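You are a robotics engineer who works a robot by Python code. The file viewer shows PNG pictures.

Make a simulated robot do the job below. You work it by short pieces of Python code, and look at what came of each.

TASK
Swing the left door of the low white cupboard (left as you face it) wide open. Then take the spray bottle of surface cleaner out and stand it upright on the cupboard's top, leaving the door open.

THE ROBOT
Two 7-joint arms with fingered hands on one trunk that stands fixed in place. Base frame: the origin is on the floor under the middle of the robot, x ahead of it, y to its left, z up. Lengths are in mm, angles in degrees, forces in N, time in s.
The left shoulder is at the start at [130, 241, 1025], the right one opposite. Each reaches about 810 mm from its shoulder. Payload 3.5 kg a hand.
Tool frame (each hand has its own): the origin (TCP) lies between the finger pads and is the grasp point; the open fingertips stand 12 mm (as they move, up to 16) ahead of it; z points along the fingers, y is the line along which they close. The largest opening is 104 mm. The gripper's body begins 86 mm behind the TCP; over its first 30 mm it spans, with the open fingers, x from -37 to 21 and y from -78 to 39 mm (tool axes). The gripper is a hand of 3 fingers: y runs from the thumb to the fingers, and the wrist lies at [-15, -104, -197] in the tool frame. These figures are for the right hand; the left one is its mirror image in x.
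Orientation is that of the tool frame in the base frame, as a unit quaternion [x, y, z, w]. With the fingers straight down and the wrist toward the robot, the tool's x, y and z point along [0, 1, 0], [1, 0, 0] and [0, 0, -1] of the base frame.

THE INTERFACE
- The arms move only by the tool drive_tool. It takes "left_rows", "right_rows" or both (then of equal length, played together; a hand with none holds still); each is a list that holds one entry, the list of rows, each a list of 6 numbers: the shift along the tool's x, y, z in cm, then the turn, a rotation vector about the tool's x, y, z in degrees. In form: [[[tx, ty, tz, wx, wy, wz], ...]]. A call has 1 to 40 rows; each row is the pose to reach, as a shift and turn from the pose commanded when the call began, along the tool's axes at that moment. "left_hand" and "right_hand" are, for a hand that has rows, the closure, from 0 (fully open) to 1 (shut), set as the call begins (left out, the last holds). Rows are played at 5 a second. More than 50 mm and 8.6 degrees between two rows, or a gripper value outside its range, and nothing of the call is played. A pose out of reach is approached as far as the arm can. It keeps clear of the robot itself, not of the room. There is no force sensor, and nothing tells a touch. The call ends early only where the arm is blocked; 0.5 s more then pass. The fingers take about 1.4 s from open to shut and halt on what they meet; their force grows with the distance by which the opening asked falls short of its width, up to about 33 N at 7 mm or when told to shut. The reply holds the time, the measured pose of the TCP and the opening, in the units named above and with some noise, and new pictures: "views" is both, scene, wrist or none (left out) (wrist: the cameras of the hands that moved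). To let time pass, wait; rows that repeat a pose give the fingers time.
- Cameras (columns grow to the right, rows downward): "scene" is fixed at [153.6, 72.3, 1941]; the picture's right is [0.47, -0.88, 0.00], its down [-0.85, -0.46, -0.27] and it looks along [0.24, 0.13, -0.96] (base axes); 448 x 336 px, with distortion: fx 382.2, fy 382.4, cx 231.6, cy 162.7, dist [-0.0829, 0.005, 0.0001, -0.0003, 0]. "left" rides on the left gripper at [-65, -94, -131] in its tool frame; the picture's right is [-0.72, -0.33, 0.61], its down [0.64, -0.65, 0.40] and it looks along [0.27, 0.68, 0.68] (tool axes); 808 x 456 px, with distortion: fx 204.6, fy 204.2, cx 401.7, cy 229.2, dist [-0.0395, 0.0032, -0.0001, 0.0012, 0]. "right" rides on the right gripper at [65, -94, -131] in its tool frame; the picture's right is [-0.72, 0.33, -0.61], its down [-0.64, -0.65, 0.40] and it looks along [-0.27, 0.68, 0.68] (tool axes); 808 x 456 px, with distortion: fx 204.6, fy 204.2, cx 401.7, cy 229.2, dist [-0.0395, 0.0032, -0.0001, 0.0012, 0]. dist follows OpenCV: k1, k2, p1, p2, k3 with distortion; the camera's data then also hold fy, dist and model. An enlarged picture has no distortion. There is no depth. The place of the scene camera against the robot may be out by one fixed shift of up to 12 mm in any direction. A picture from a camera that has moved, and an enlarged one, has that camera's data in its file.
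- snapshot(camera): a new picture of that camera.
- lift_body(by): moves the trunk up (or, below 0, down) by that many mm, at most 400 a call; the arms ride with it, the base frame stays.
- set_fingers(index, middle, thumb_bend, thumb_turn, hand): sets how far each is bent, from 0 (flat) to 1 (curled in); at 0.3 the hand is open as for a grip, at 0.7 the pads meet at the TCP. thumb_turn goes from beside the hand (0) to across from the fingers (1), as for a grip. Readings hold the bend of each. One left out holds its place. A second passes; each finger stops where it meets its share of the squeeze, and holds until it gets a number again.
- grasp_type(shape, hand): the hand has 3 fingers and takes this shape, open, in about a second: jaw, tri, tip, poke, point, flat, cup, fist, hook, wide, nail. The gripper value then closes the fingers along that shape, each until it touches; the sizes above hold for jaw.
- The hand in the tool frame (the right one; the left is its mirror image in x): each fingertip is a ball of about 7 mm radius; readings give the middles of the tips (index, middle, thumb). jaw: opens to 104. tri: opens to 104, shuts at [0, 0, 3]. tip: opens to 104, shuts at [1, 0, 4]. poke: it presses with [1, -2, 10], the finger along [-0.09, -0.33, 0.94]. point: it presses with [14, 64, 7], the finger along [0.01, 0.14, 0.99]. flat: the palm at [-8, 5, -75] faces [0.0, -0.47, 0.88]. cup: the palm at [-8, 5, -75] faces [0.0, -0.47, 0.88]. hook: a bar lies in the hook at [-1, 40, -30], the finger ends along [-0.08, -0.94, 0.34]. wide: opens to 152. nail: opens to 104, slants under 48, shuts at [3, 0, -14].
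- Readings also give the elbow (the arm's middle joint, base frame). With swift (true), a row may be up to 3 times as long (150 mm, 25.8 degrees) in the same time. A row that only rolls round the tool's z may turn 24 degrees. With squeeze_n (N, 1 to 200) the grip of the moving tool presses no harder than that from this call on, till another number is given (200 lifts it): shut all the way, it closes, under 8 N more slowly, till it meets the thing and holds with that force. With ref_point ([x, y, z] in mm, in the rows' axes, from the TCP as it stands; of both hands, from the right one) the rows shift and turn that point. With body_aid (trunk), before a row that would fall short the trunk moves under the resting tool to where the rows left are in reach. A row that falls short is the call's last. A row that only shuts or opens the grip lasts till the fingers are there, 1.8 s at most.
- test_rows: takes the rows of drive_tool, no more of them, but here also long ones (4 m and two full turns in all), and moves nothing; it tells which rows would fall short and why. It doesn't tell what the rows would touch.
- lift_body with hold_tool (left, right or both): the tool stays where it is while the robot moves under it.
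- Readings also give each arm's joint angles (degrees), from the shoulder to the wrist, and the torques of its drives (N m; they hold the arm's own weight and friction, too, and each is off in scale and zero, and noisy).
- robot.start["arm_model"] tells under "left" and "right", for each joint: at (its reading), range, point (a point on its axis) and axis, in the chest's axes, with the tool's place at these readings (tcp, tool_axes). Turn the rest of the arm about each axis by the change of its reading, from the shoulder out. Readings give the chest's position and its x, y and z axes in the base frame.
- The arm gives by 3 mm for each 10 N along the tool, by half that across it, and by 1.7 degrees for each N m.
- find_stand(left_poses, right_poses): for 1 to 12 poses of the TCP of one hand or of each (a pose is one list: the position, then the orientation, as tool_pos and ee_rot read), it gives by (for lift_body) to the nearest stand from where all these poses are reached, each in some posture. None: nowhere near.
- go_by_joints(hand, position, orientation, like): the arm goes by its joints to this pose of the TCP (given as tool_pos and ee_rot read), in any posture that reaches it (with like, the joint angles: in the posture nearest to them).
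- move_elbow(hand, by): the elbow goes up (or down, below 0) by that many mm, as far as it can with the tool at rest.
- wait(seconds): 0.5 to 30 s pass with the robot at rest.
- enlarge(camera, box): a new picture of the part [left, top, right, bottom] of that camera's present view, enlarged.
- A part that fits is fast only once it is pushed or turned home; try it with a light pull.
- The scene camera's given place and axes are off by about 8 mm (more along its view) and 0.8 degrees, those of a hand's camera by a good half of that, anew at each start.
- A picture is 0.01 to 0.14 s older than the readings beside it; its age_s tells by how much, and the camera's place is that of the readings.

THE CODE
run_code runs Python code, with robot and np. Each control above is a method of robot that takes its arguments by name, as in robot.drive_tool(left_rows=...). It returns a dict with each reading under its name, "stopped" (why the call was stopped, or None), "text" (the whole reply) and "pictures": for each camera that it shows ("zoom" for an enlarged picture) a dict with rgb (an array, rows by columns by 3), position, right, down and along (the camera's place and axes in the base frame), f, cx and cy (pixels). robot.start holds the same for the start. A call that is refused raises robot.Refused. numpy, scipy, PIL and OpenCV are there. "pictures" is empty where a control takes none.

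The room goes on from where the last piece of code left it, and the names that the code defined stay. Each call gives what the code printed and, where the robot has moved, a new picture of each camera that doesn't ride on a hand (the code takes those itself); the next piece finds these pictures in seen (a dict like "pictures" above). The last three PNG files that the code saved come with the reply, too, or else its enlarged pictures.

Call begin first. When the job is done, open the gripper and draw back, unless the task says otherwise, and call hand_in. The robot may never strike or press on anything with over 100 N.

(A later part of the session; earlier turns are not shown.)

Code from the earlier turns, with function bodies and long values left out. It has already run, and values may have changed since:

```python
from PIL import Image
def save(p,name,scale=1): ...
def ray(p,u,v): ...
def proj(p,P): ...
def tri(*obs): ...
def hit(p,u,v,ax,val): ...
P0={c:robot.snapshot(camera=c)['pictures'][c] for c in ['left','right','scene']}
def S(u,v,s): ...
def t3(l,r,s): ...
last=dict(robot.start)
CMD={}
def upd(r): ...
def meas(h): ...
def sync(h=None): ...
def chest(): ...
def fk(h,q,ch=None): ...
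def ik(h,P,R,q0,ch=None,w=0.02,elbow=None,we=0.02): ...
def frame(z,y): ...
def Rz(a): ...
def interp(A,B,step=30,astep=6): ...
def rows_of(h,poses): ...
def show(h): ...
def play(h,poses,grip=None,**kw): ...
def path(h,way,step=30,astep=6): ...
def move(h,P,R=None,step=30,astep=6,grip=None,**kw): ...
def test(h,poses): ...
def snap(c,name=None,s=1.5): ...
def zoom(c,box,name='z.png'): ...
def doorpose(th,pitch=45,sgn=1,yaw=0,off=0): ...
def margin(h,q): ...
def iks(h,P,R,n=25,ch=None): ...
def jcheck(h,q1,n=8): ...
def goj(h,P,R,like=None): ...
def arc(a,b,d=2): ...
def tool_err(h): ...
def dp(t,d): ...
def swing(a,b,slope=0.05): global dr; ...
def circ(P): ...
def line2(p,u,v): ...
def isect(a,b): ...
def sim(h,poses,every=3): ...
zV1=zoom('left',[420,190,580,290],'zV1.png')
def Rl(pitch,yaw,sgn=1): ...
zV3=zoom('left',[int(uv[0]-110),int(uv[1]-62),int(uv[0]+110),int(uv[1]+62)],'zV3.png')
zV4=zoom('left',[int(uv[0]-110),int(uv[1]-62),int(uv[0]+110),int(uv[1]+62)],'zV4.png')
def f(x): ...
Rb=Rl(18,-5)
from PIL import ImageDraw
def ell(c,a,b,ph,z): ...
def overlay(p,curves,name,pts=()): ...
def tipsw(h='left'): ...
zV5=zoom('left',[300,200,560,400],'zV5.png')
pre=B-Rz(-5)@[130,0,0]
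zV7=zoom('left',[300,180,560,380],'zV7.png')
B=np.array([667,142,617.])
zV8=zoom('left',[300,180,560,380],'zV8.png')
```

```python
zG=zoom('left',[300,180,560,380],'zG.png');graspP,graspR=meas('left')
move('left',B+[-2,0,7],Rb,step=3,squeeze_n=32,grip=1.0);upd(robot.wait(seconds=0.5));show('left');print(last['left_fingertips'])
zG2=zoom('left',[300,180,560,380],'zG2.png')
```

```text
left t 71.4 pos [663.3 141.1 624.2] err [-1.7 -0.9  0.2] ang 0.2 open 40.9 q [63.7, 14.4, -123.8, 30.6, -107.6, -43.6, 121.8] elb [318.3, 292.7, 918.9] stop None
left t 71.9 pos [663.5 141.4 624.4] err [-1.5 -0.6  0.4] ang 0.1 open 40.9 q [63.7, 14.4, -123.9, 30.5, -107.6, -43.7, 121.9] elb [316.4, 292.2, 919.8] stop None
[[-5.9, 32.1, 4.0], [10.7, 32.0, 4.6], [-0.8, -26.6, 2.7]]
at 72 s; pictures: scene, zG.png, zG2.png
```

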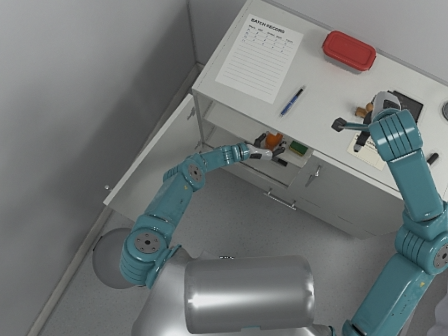

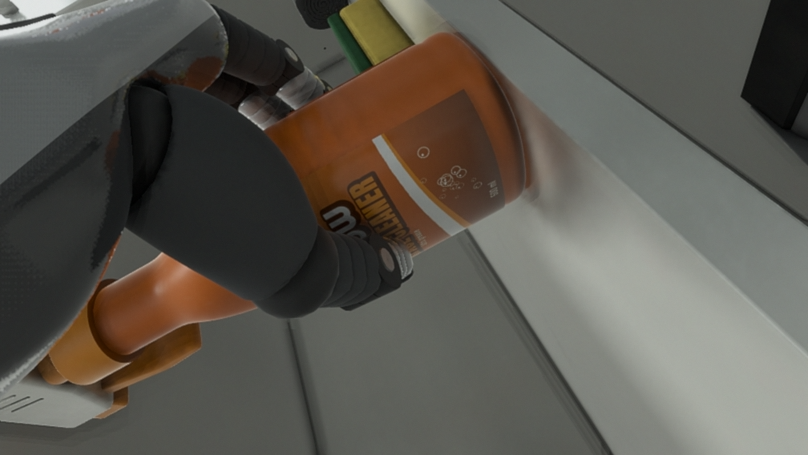

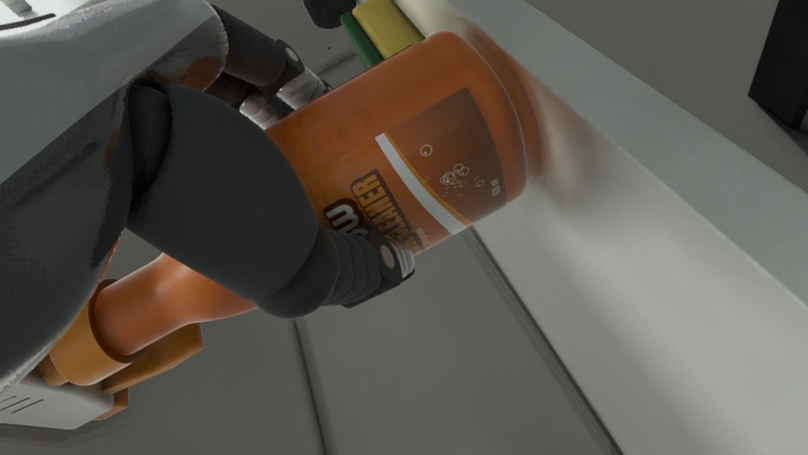

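```python
out=np.array([510,142,624.])
ps=path('left',[(B+[-40,0,7],Rb)],8)
play('left',ps)
ps=path('left',[(out,Rb)],14);sim('left',ps,3)
play('left',ps);upd(robot.wait(seconds=0.5));show('left')
pW=snap('left');zG3=zoom('left',[300,180,560,380],'zG3.png');zR=zoom('right',[150,220,350,370],'zR.png')
ps=path('left',[(out+[0,0,300],Rb)],25);sim('left',ps,3);test('left',ps)
```

```text
left t 73.3 pos [625.  141.1 623.7] err [-2.  -0.9 -0.3] ang 0.2 open 40.9 q [63.9, 23.5, -118.6, 49.8, -102.4, -40.7, 105.4] elb [311.4, 337.3, 932.1] stop None
0 [614. 142. 624.] [  63.   26. -117.   55. -101.  -40.  101.] 0.0 elb [308. 350. 929.] wr [441. 262. 699.]
3 [575. 142. 624.] [  61.   32. -115.   66.  -97.  -40.   90.] 0.0 elb [292. 377. 930.] wr [402. 262. 699.]
6 [536. 142. 624.] [  58.   36. -114.   75.  -93.  -41.   81.] 0.0 elb [275. 397. 928.] wr [363. 262. 699.]
8 [510. 142. 624.] [  56.   38. -114.   80.  -92.  -43.   76.] 0.0 elb [264. 407. 927.] wr [337. 262. 699.]
left t 75.7 pos [510.  142.8 623.8] err [ 0.   0.8 -0.2] ang 0.1 open 40.8 q [55.6, 38.7, -112.0, 79.4, -93.1, -41.7, 76.3] elb [259.0, 406.8, 927.3] stop None
left t 76.2 pos [510.1 142.7 623.8] err [ 0.1  0.7 -0.2] ang 0.1 open 40.8 q [55.7, 38.7, -112.0, 79.4, -93.1, -41.7, 76.4] elb [261.2, 408.3, 925.2] stop None
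0 [510. 142. 649.] [  57.   42. -111.   87.  -89.  -39.   71.] 0.0 elb [259. 424. 939.] wr [337. 262. 724.]
3 [510. 142. 724.] [  64.   52. -109.  105.  -76.  -34.   56.] 0.0 elb [253. 460. 979.] wr [337. 262. 799.]
6 [510. 142. 799.] [  74.   58. -110.  120.  -58.  -31.   42.] 0.0 elb [ 249.  483. 1021.] wr [337. 262. 874.]
9 [510. 142. 874.] [  88.   64. -113.  131.  -39.  -30.   30.] 0.0 elb [ 245.  499. 1066.] wr [337. 262. 949.]
11 [510. 142. 924.] [ 100.   66. -116.  136.  -25.  -30.   23.] 0.0 elb [ 240.  506. 1097.] wr [337. 262. 999.]
every row is in reach
left fingertips at the last pose, as now bent (base frame): [[509.0, 110.0, 917.0], [514.0, 109.0, 933.0], [515.0, 169.0, 923.0]]
at 76 s; pictures: scene, left.png, zG3.png, zR.png
```

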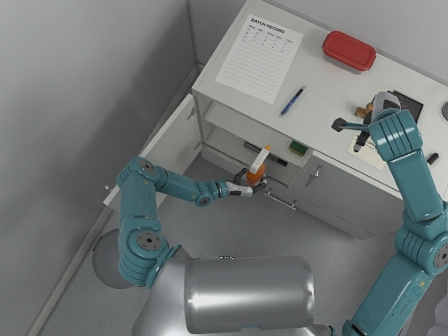

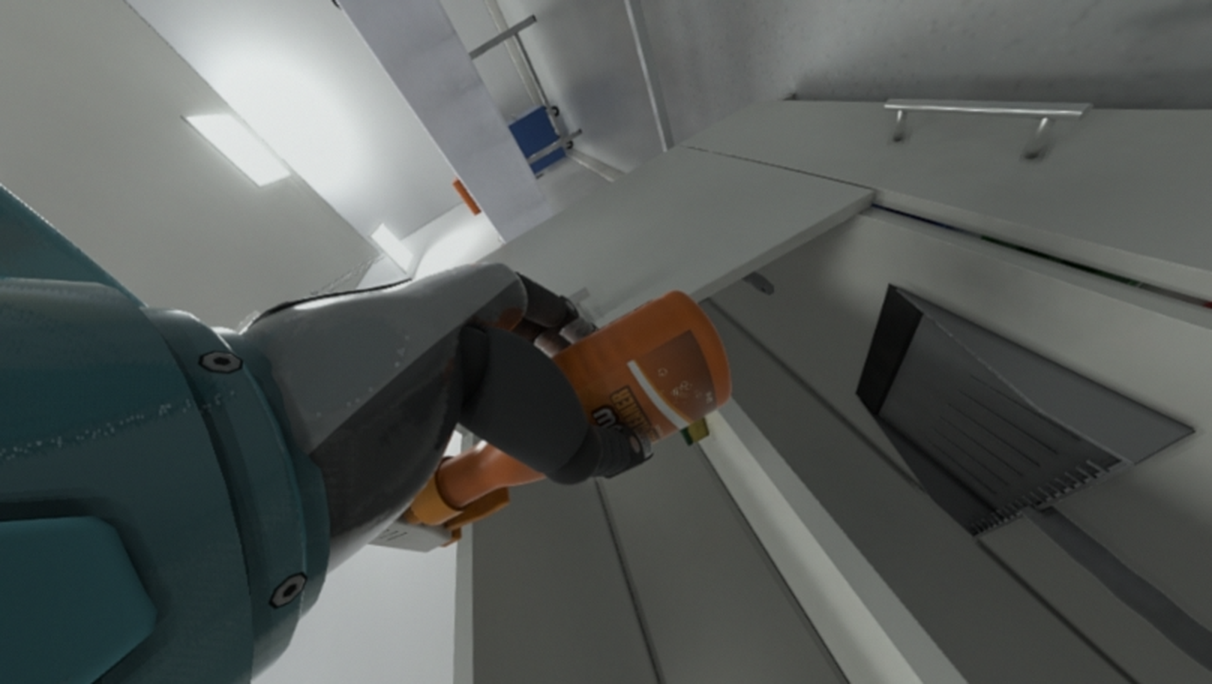

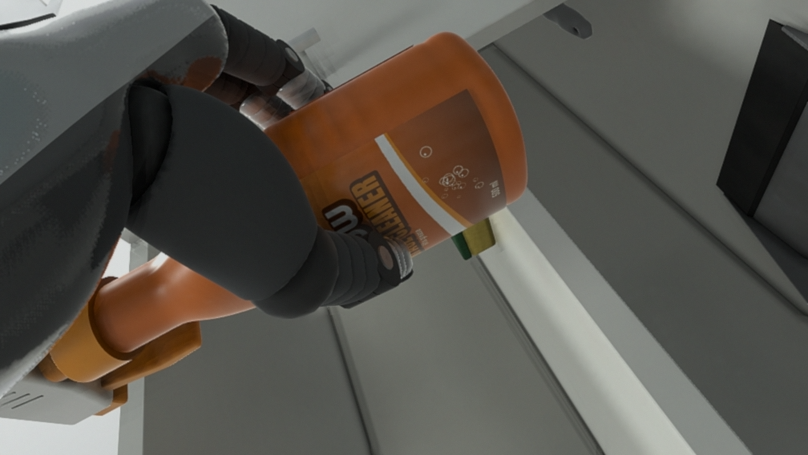

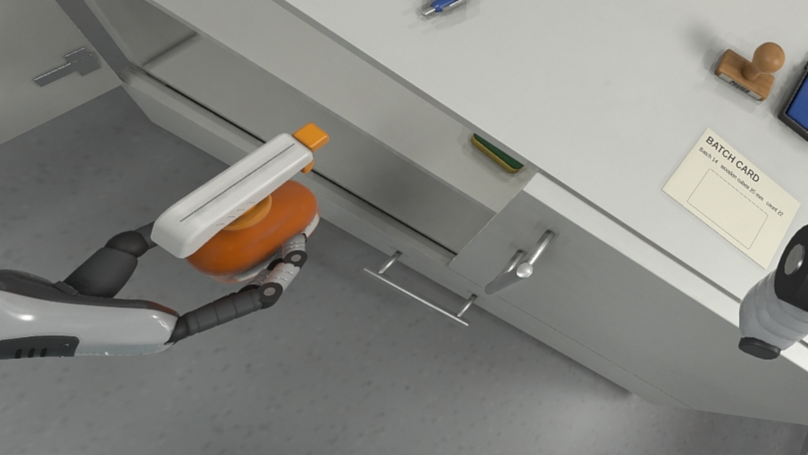

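```python
noz=hit(zR,322,130,2,775);edge=hit(zR,400,86,2,812);print(noz,edge)
if edge[0]-noz[0]<30: out=out-[30-(edge[0]-noz[0]),0,0]
play('left',path('left',[(out,Rb),(out+[0,0,295],Rb)],20));upd(robot.wait(seconds=0.5));show('left')
pW=snap('left');pB=snap('right')
```

```text
[578.81 128.56 775.  ] [622.61 110.05 812.  ]
left t 79.9 pos [509.2 141.2 918.9] err [-0.8 -0.8 -0.1] ang 0.2 open 40.8 q [95.2, 66.4, -112.0, 136.0, -24.1, -29.1, 20.5] elb [236.0, 506.4, 1088.1] stop None
left t 80.4 pos [508.2 141.8 919.6] err [-1.8 -0.2  0.6] ang 0.2 open 40.8 q [95.2, 66.5, -111.9, 136.0, -24.1, -29.1, 20.5] elb [236.0, 506.4, 1088.1] stop None
at 80 s; pictures: scene, left.png, right.png
```

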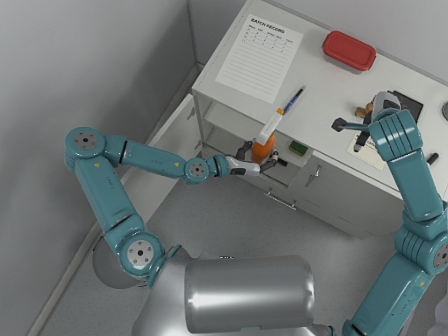

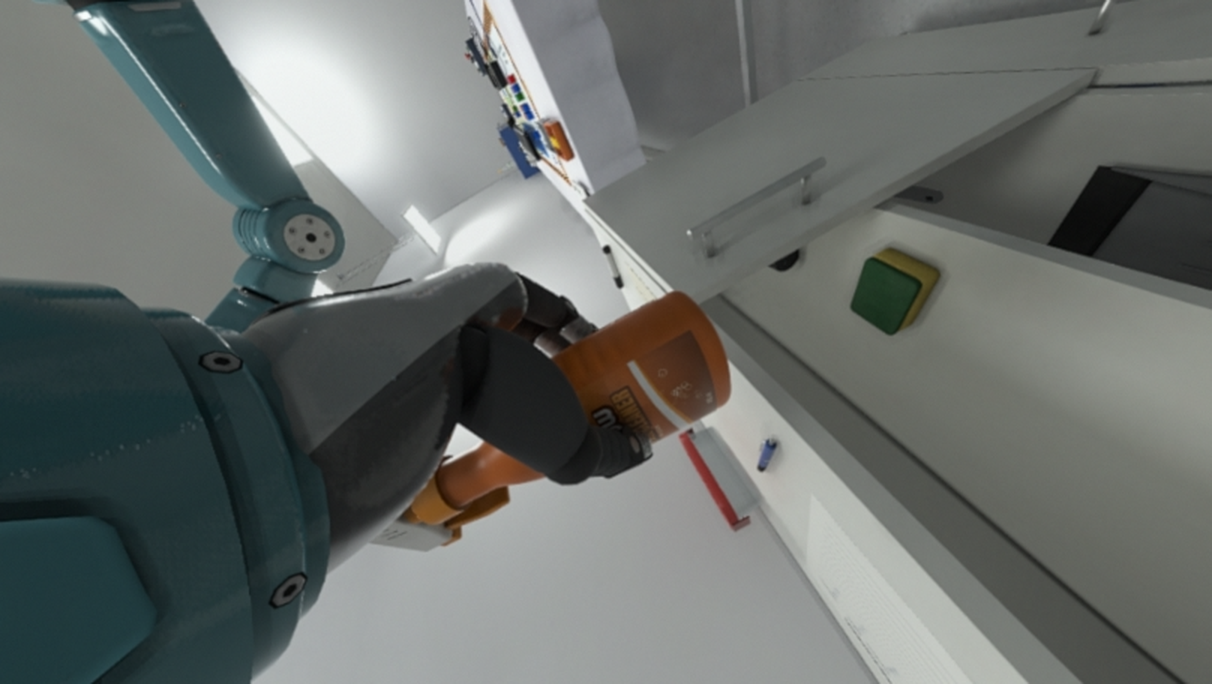

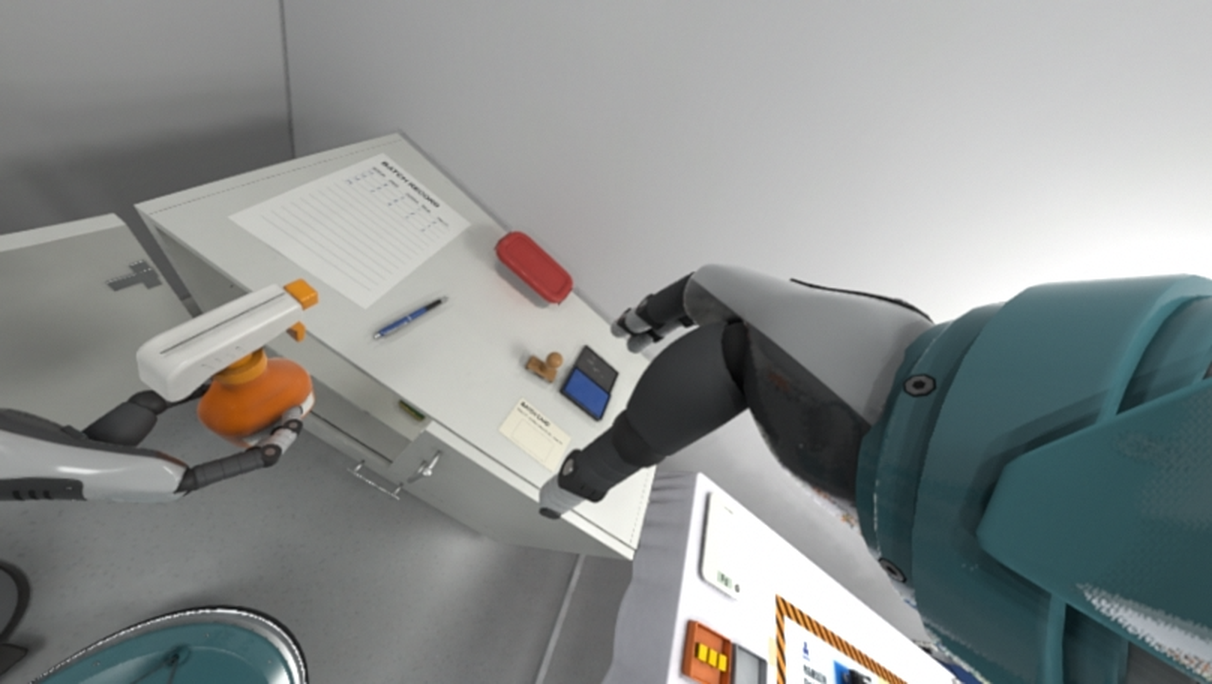

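```python
zT0=zoom('left',[470,250,630,400],'zT0.png')
T=np.array([725,30,919.])
play('left',path('left',[(T,Rb)],18));upd(robot.wait(seconds=0.5));show('left')
pW2=snap('left');pB=snap('right')
```

```text
left t 83.6 pos [725.8  29.5 917.4] err [ 0.8 -0.5 -1.6] ang 0.3 open 40.8 q [94.7, 26.3, -102.5, 79.4, -14.8, -10.6, 25.0] elb [372.6, 348.3, 1075.9] stop None
left t 84.1 pos [725.4  29.2 917.1] err [ 0.4 -0.8 -1.9] ang 0.3 open 40.8 q [94.6, 26.3, -102.5, 79.5, -14.8, -10.8, 25.0] elb [374.6, 350.4, 1072.9] stop None
at 84 s; pictures: scene, zT0.png, left.png, right.png
```

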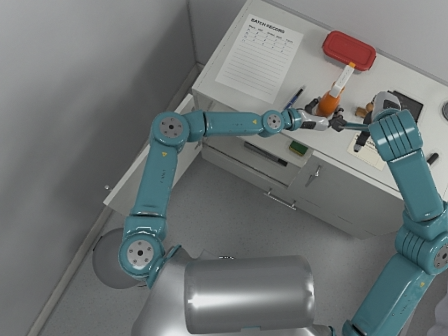

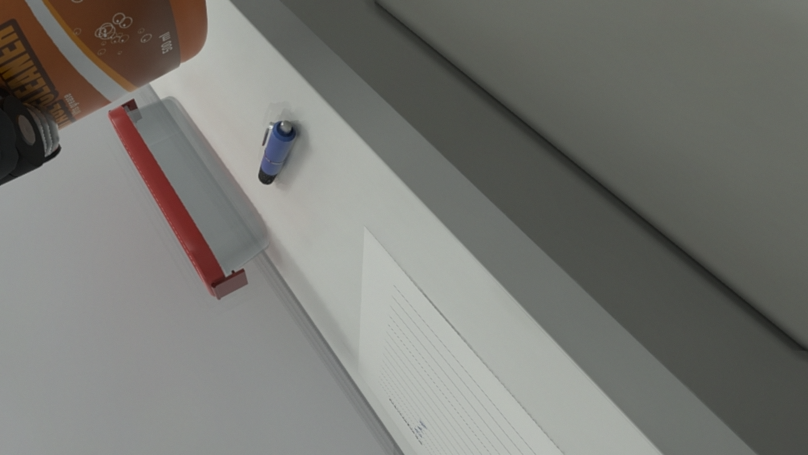

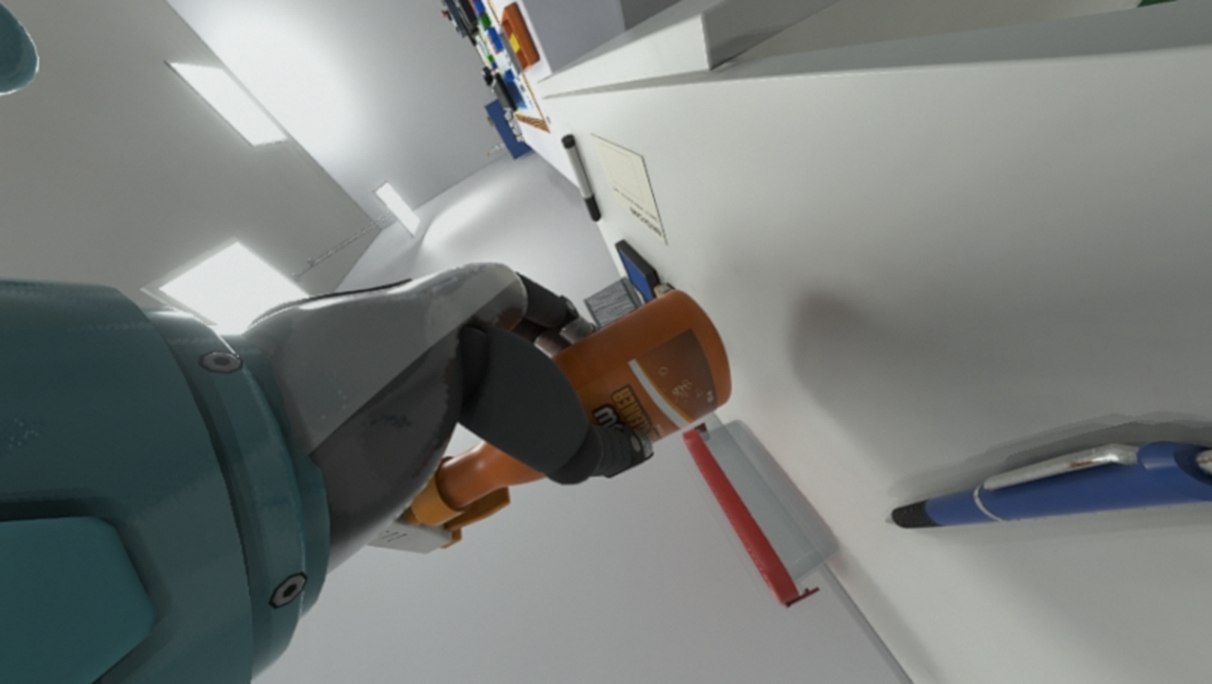

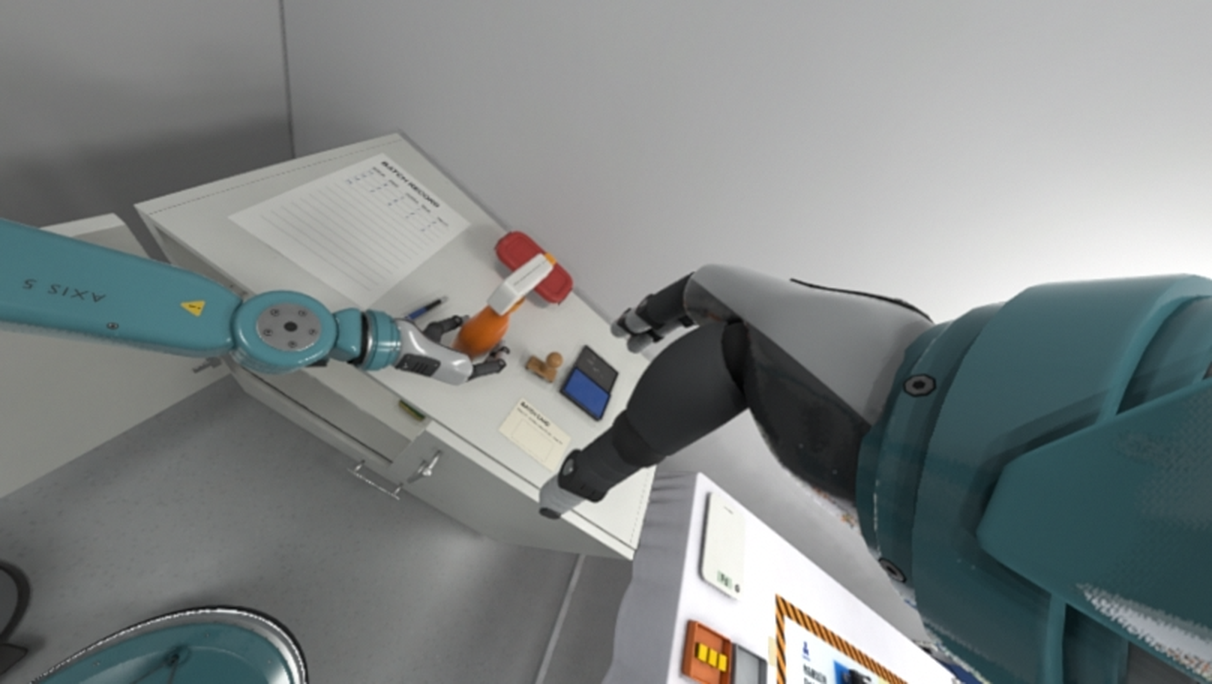

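```python
print(tri((zT0,364,225),(P0['right'],*S(368,281,1.5))))
print(tri((pW2,*S(667,244,1.5)),(P0['right'],*S(542,386,1.5))),tri((pW2,*S(643,157,1.5)),(P0['right'],*S(517,420,1.5))))
def edge_fit(obs):
    A=[];b=[]
    for p,u,v in obs:
        o,d=ray(p,u,v);n=np.array([-d[2],d[0]]);n/=np.linalg.norm(n);A.append(n);b.append(n@o[[0,2]])
    x=np.linalg.lstsq(np.array(A),np.array(b),rcond=None)[0];return x,np.array(A)@x-b
print('top edge',edge_fit([(zT0,400,178),(zT0,600,388),(pW2,*S(900,68,1.5)),(pW2,*S(1150,50,1.5)),(zV1,170,380)]))
print('shelf edge',edge_fit([(zG,700,262),(zG,600,168),(zV4,740,140),(zV3,640,70),(zV1,600,190),(zG3,650,368)]))
```

```text
(array([703.28, 183.07, 813.78]), [0.3, 0.3])
(array([ 739.39, -107.76,  816.03]), [3.7, 3.7]) (array([ 663.1 , -101.47,  817.01]), [5.1, 5.1])
top edge (array([615.81, 816.58]), array([ 0.48,  0.78,  0.1 ,  0.33, -1.56]))
shelf edge (array([618.97, 556.52]), array([-2.73, -2.89, -3.94, -1.21,  3.63,  7.9 ]))
at 84 s; pictures: none, as the robot has not moved
```

```python
move('left',[725,30,886.],Rb,step=8);upd(robot.wait(seconds=0.5));show('left');print(last['left_joint torques'])
zP=zoom('left',[380,160,560,320],'zP0.png')
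for z in (883,880,878):
    move('left',[725,30,z],Rb,step=2);upd(robot.wait(seconds=0.5));print(meas('left')[0],last['left_joint torques'])
zP=zoom('left',[380,160,560,320],'zP1.png')
```

```text
left t 85.5 pos [724.4  30.3 886.6] err [-0.6  0.3  0.6] ang 0.1 open 40.8 q [87.7, 25.8, -97.4, 76.5, -19.6, -9.3, 23.4] elb [368.4, 344.6, 1043.2] stop None
left t 86.0 pos [724.2  30.  886.1] err [-0.8  0.   0.1] ang 0.1 open 40.8 q [87.6, 25.7, -97.4, 76.5, -19.7, -9.3, 23.4] elb [368.4, 344.6, 1043.2] stop None
[17.95, -0.52, 7.61, 1.21, -0.32, -0.5, -0.16]
left t 86.6 pos [723.5  30.4 882.4] err [-1.5  0.4 -0.6] ang 0.2 open 40.8 q [87.0, 25.6, -97.0, 76.2, -20.1, -9.2, 23.3] elb [366.8, 347.3, 1041.1] stop None
[723.5  30.3 882.5] [17.94, -0.15, 7.7, 1.39, -0.32, -0.47, -0.14]
left t 88.0 pos [724.4  30.  880.3] err [-0.6  0.   0.3] ang 0.2 open 40.8 q [86.4, 25.4, -96.5, 75.8, -20.5, -9.0, 23.1] elb [366.8, 345.2, 1039.5] stop None
[724.5  29.9 880.4] [17.98, -0.03, 7.65, 1.34, -0.33, -0.47, -0.15]
left t 88.9 pos [724.5  29.6 878.6] err [-0.5 -0.4  0.6] ang 0.1 open 40.8 q [85.9, 25.3, -95.9, 75.4, -20.9, -8.7, 23.0] elb [365.8, 343.9, 1034.3] stop None
[724.4  29.6 878.4] [14.35, 0.28, 5.52, 1.29, -0.08, -0.13, -0.06]
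at 89 s; pictures: scene, zP0.png, zP1.png
```

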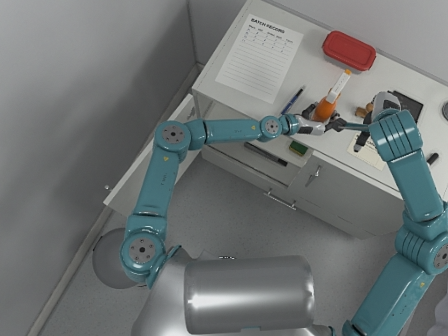

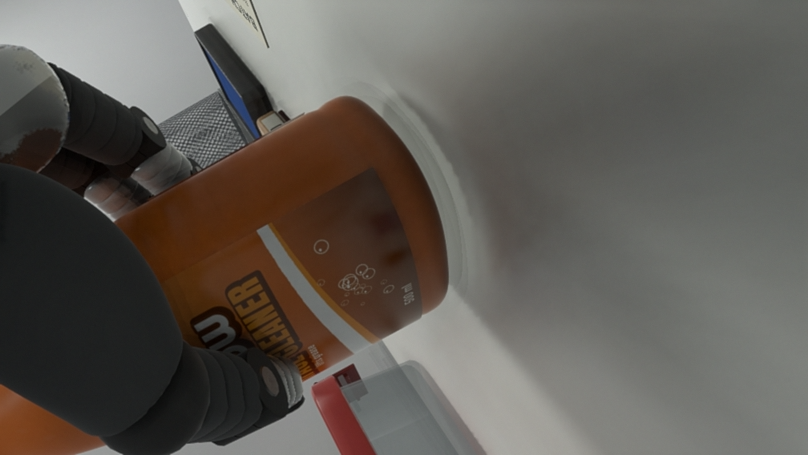

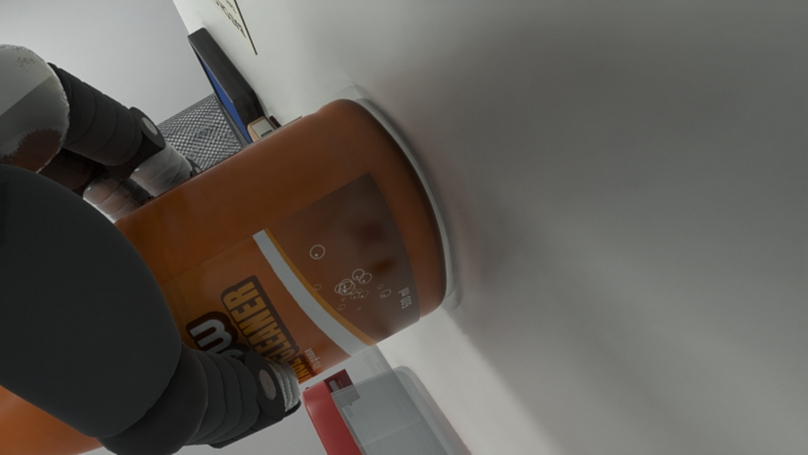

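```python
move('left',[725,30,877.5],Rb,step=2)
play('left',[CMD['left']]*2,grip=0.55,squeeze_n=5)
play('left',[CMD['left']]*2,grip=0.42)
play('left',[CMD['left']]*2,grip=0.0)
upd(robot.wait(seconds=1));show('left')
zP=zoom('left',[300,180,560,380],'zP2.png');zR=zoom('right',[260,150,420,280],'zR.png')
```

```text
left t 89.7 pos [724.4  29.6 878.3] err [-0.6 -0.4  0.8] ang 0.1 open 40.8 q [85.8, 25.4, -95.8, 75.4, -20.9, -8.7, 23.0] elb [369.1, 346.3, 1035.2] stop None
left t 91.0 pos [723.5  30.  877.6] err [-1.5  0.   0.1] ang 0.2 open 48.4 q [85.7, 25.3, -95.8, 75.3, -21.1, -8.6, 23.0] elb [367.3, 343.5, 1030.4] stop None
left t 92.4 pos [723.3  29.8 877.6] err [-1.7 -0.2  0.1] ang 0.2 open 59.3 q [85.7, 25.3, -95.8, 75.3, -21.0, -8.7, 23.0] elb [367.3, 343.5, 1030.4] stop None
left t 93.6 pos [723.3  29.8 877.6] err [-1.7 -0.2  0.1] ang 0.2 open 100.8 q [85.7, 25.3, -95.8, 75.3, -21.0, -8.7, 23.0] elb [367.3, 343.5, 1030.4] stop None
left t 94.6 pos [723.3  29.8 877.6] err [-1.7 -0.2  0.1] ang 0.2 open 100.8 q [85.7, 25.3, -95.8, 75.3, -21.0, -8.7, 23.0] elb [367.3, 343.5, 1030.4] stop None
at 95 s; pictures: scene, zP2.png, zR.png
```

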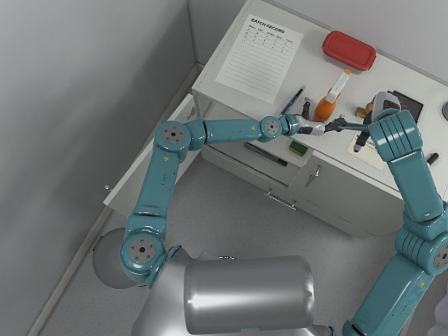

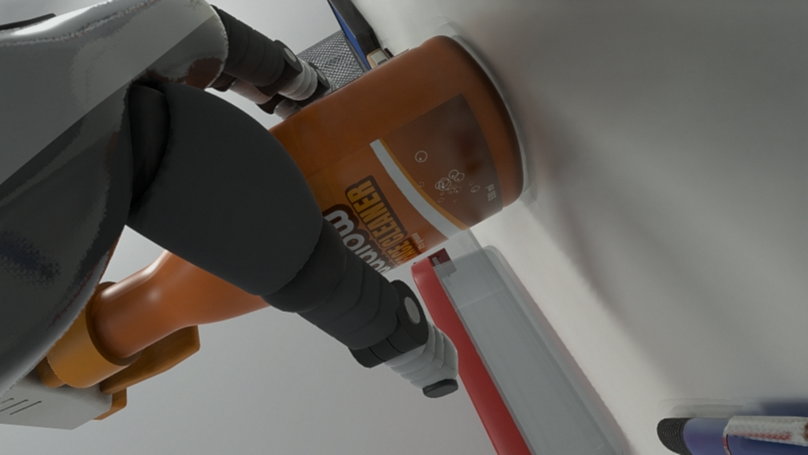

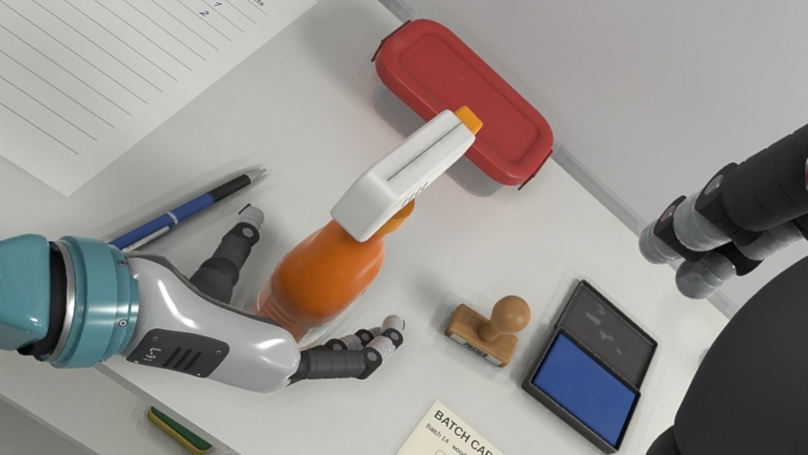

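```python
p0=CMD['left'][0]
p1=p0-Rz(-5)@[110,0,0]+[0,0,20];p2=np.array([530,70,980.])
play('left',path('left',[(p1,Rb)],12)+interp((p1,Rb),(p2,Rb),20))
upd(robot.wait(seconds=3));show('left')
pF=snap('left');pB=snap('right');pS=snap('scene','scene.png',3)
a=hit(pB,*S(120,226,1.5),2,810);b=hit(pB,*S(0,252,1.5),2,810);print(a,b,'door angle',np.degrees(np.arctan2(-(b-a)[0],-(b-a)[1])))
```

```text
left t 98.5 pos [529.4  70.6 979.6] err [-0.6  0.6 -0.4] ang 0.2 open 100.8 q [107.1, 50.8, -110.3, 135.3, -3.4, -40.3, 15.5] elb [303.6, 457.4, 1126.8] stop None
left t 101.5 pos [529.5  70.3 979.5] err [-0.5  0.3 -0.5] ang 0.2 open 100.8 q [107.0, 50.7, -110.2, 135.3, -3.5, -40.3, 15.5] elb [303.6, 457.4, 1126.8] stop None
[600.28 428.29 810.  ] [516.71 437.62 810.  ] door angle 96.37574190546032
at 101 s; pictures: scene, left.png, right.png, scene.png
```

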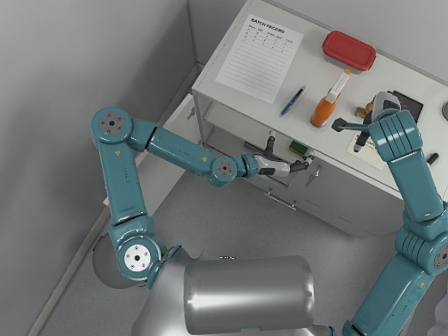

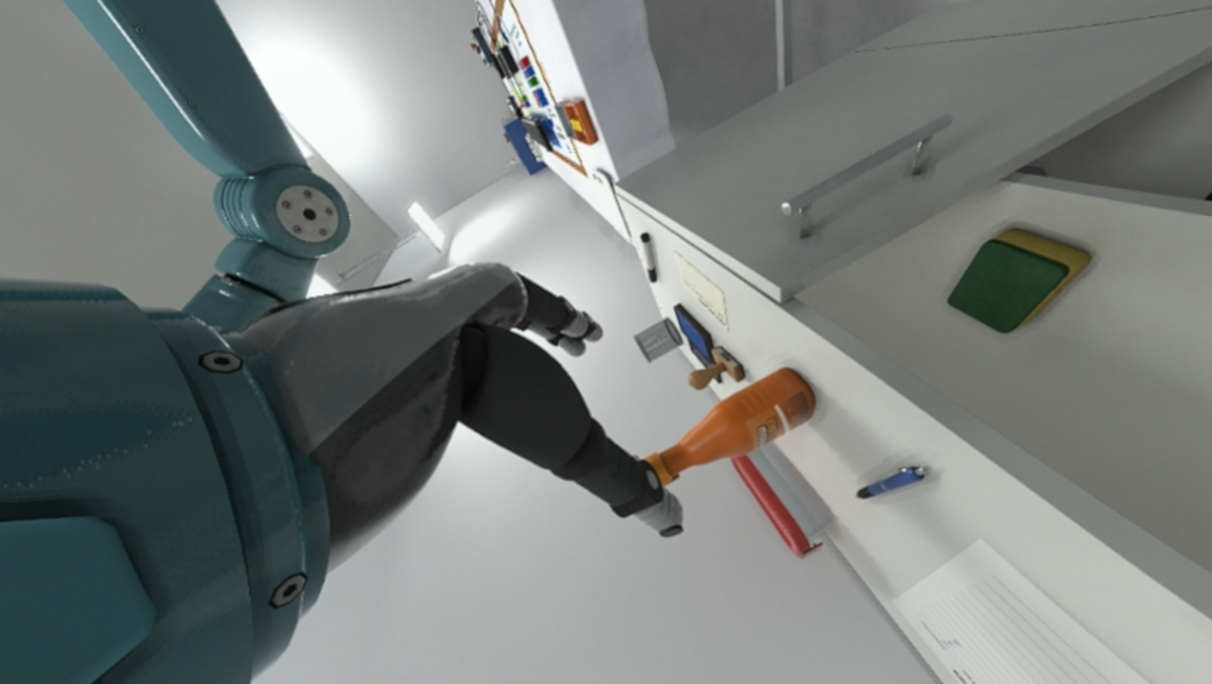

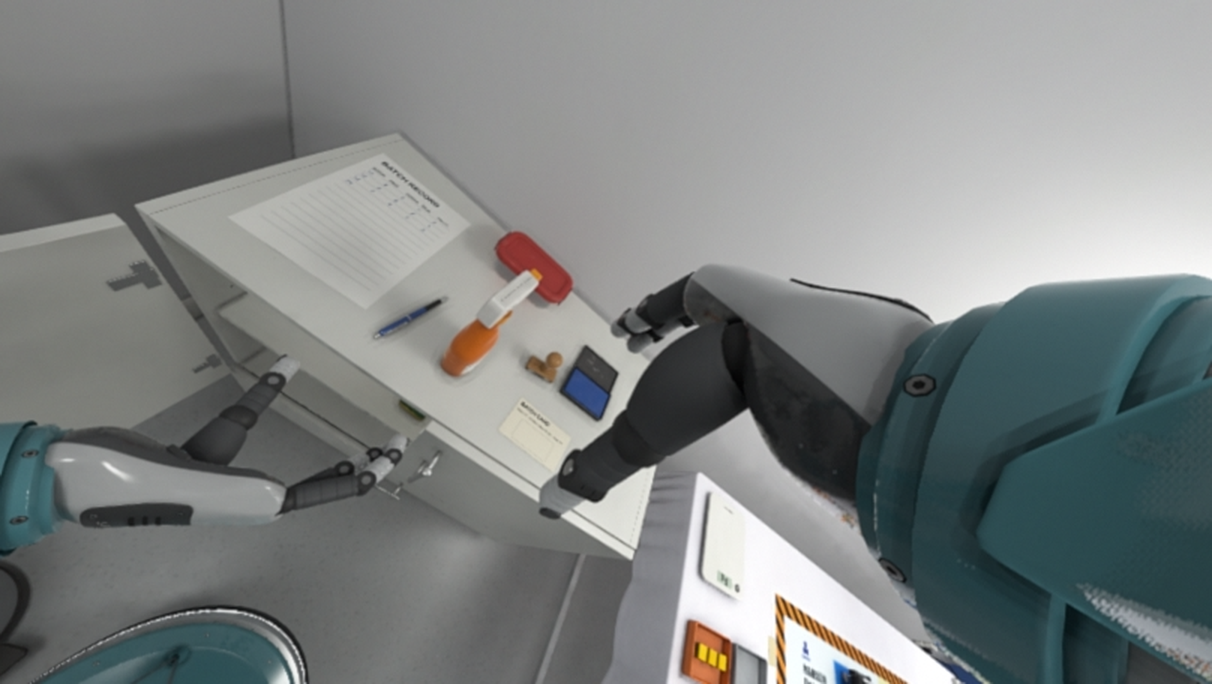

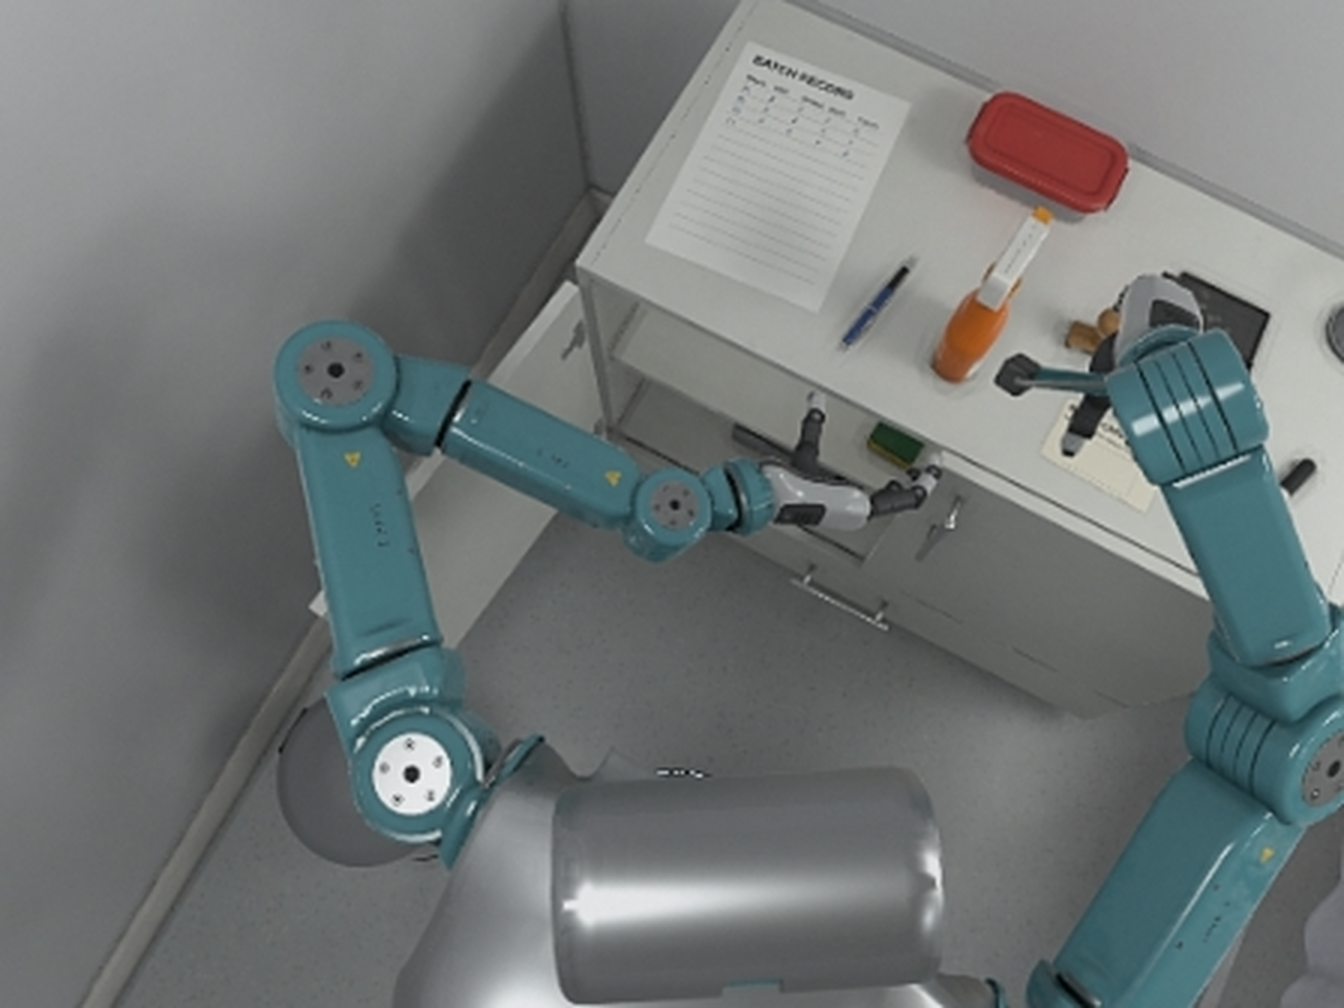

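Request:
hand_in()

```text
Handed in.
```

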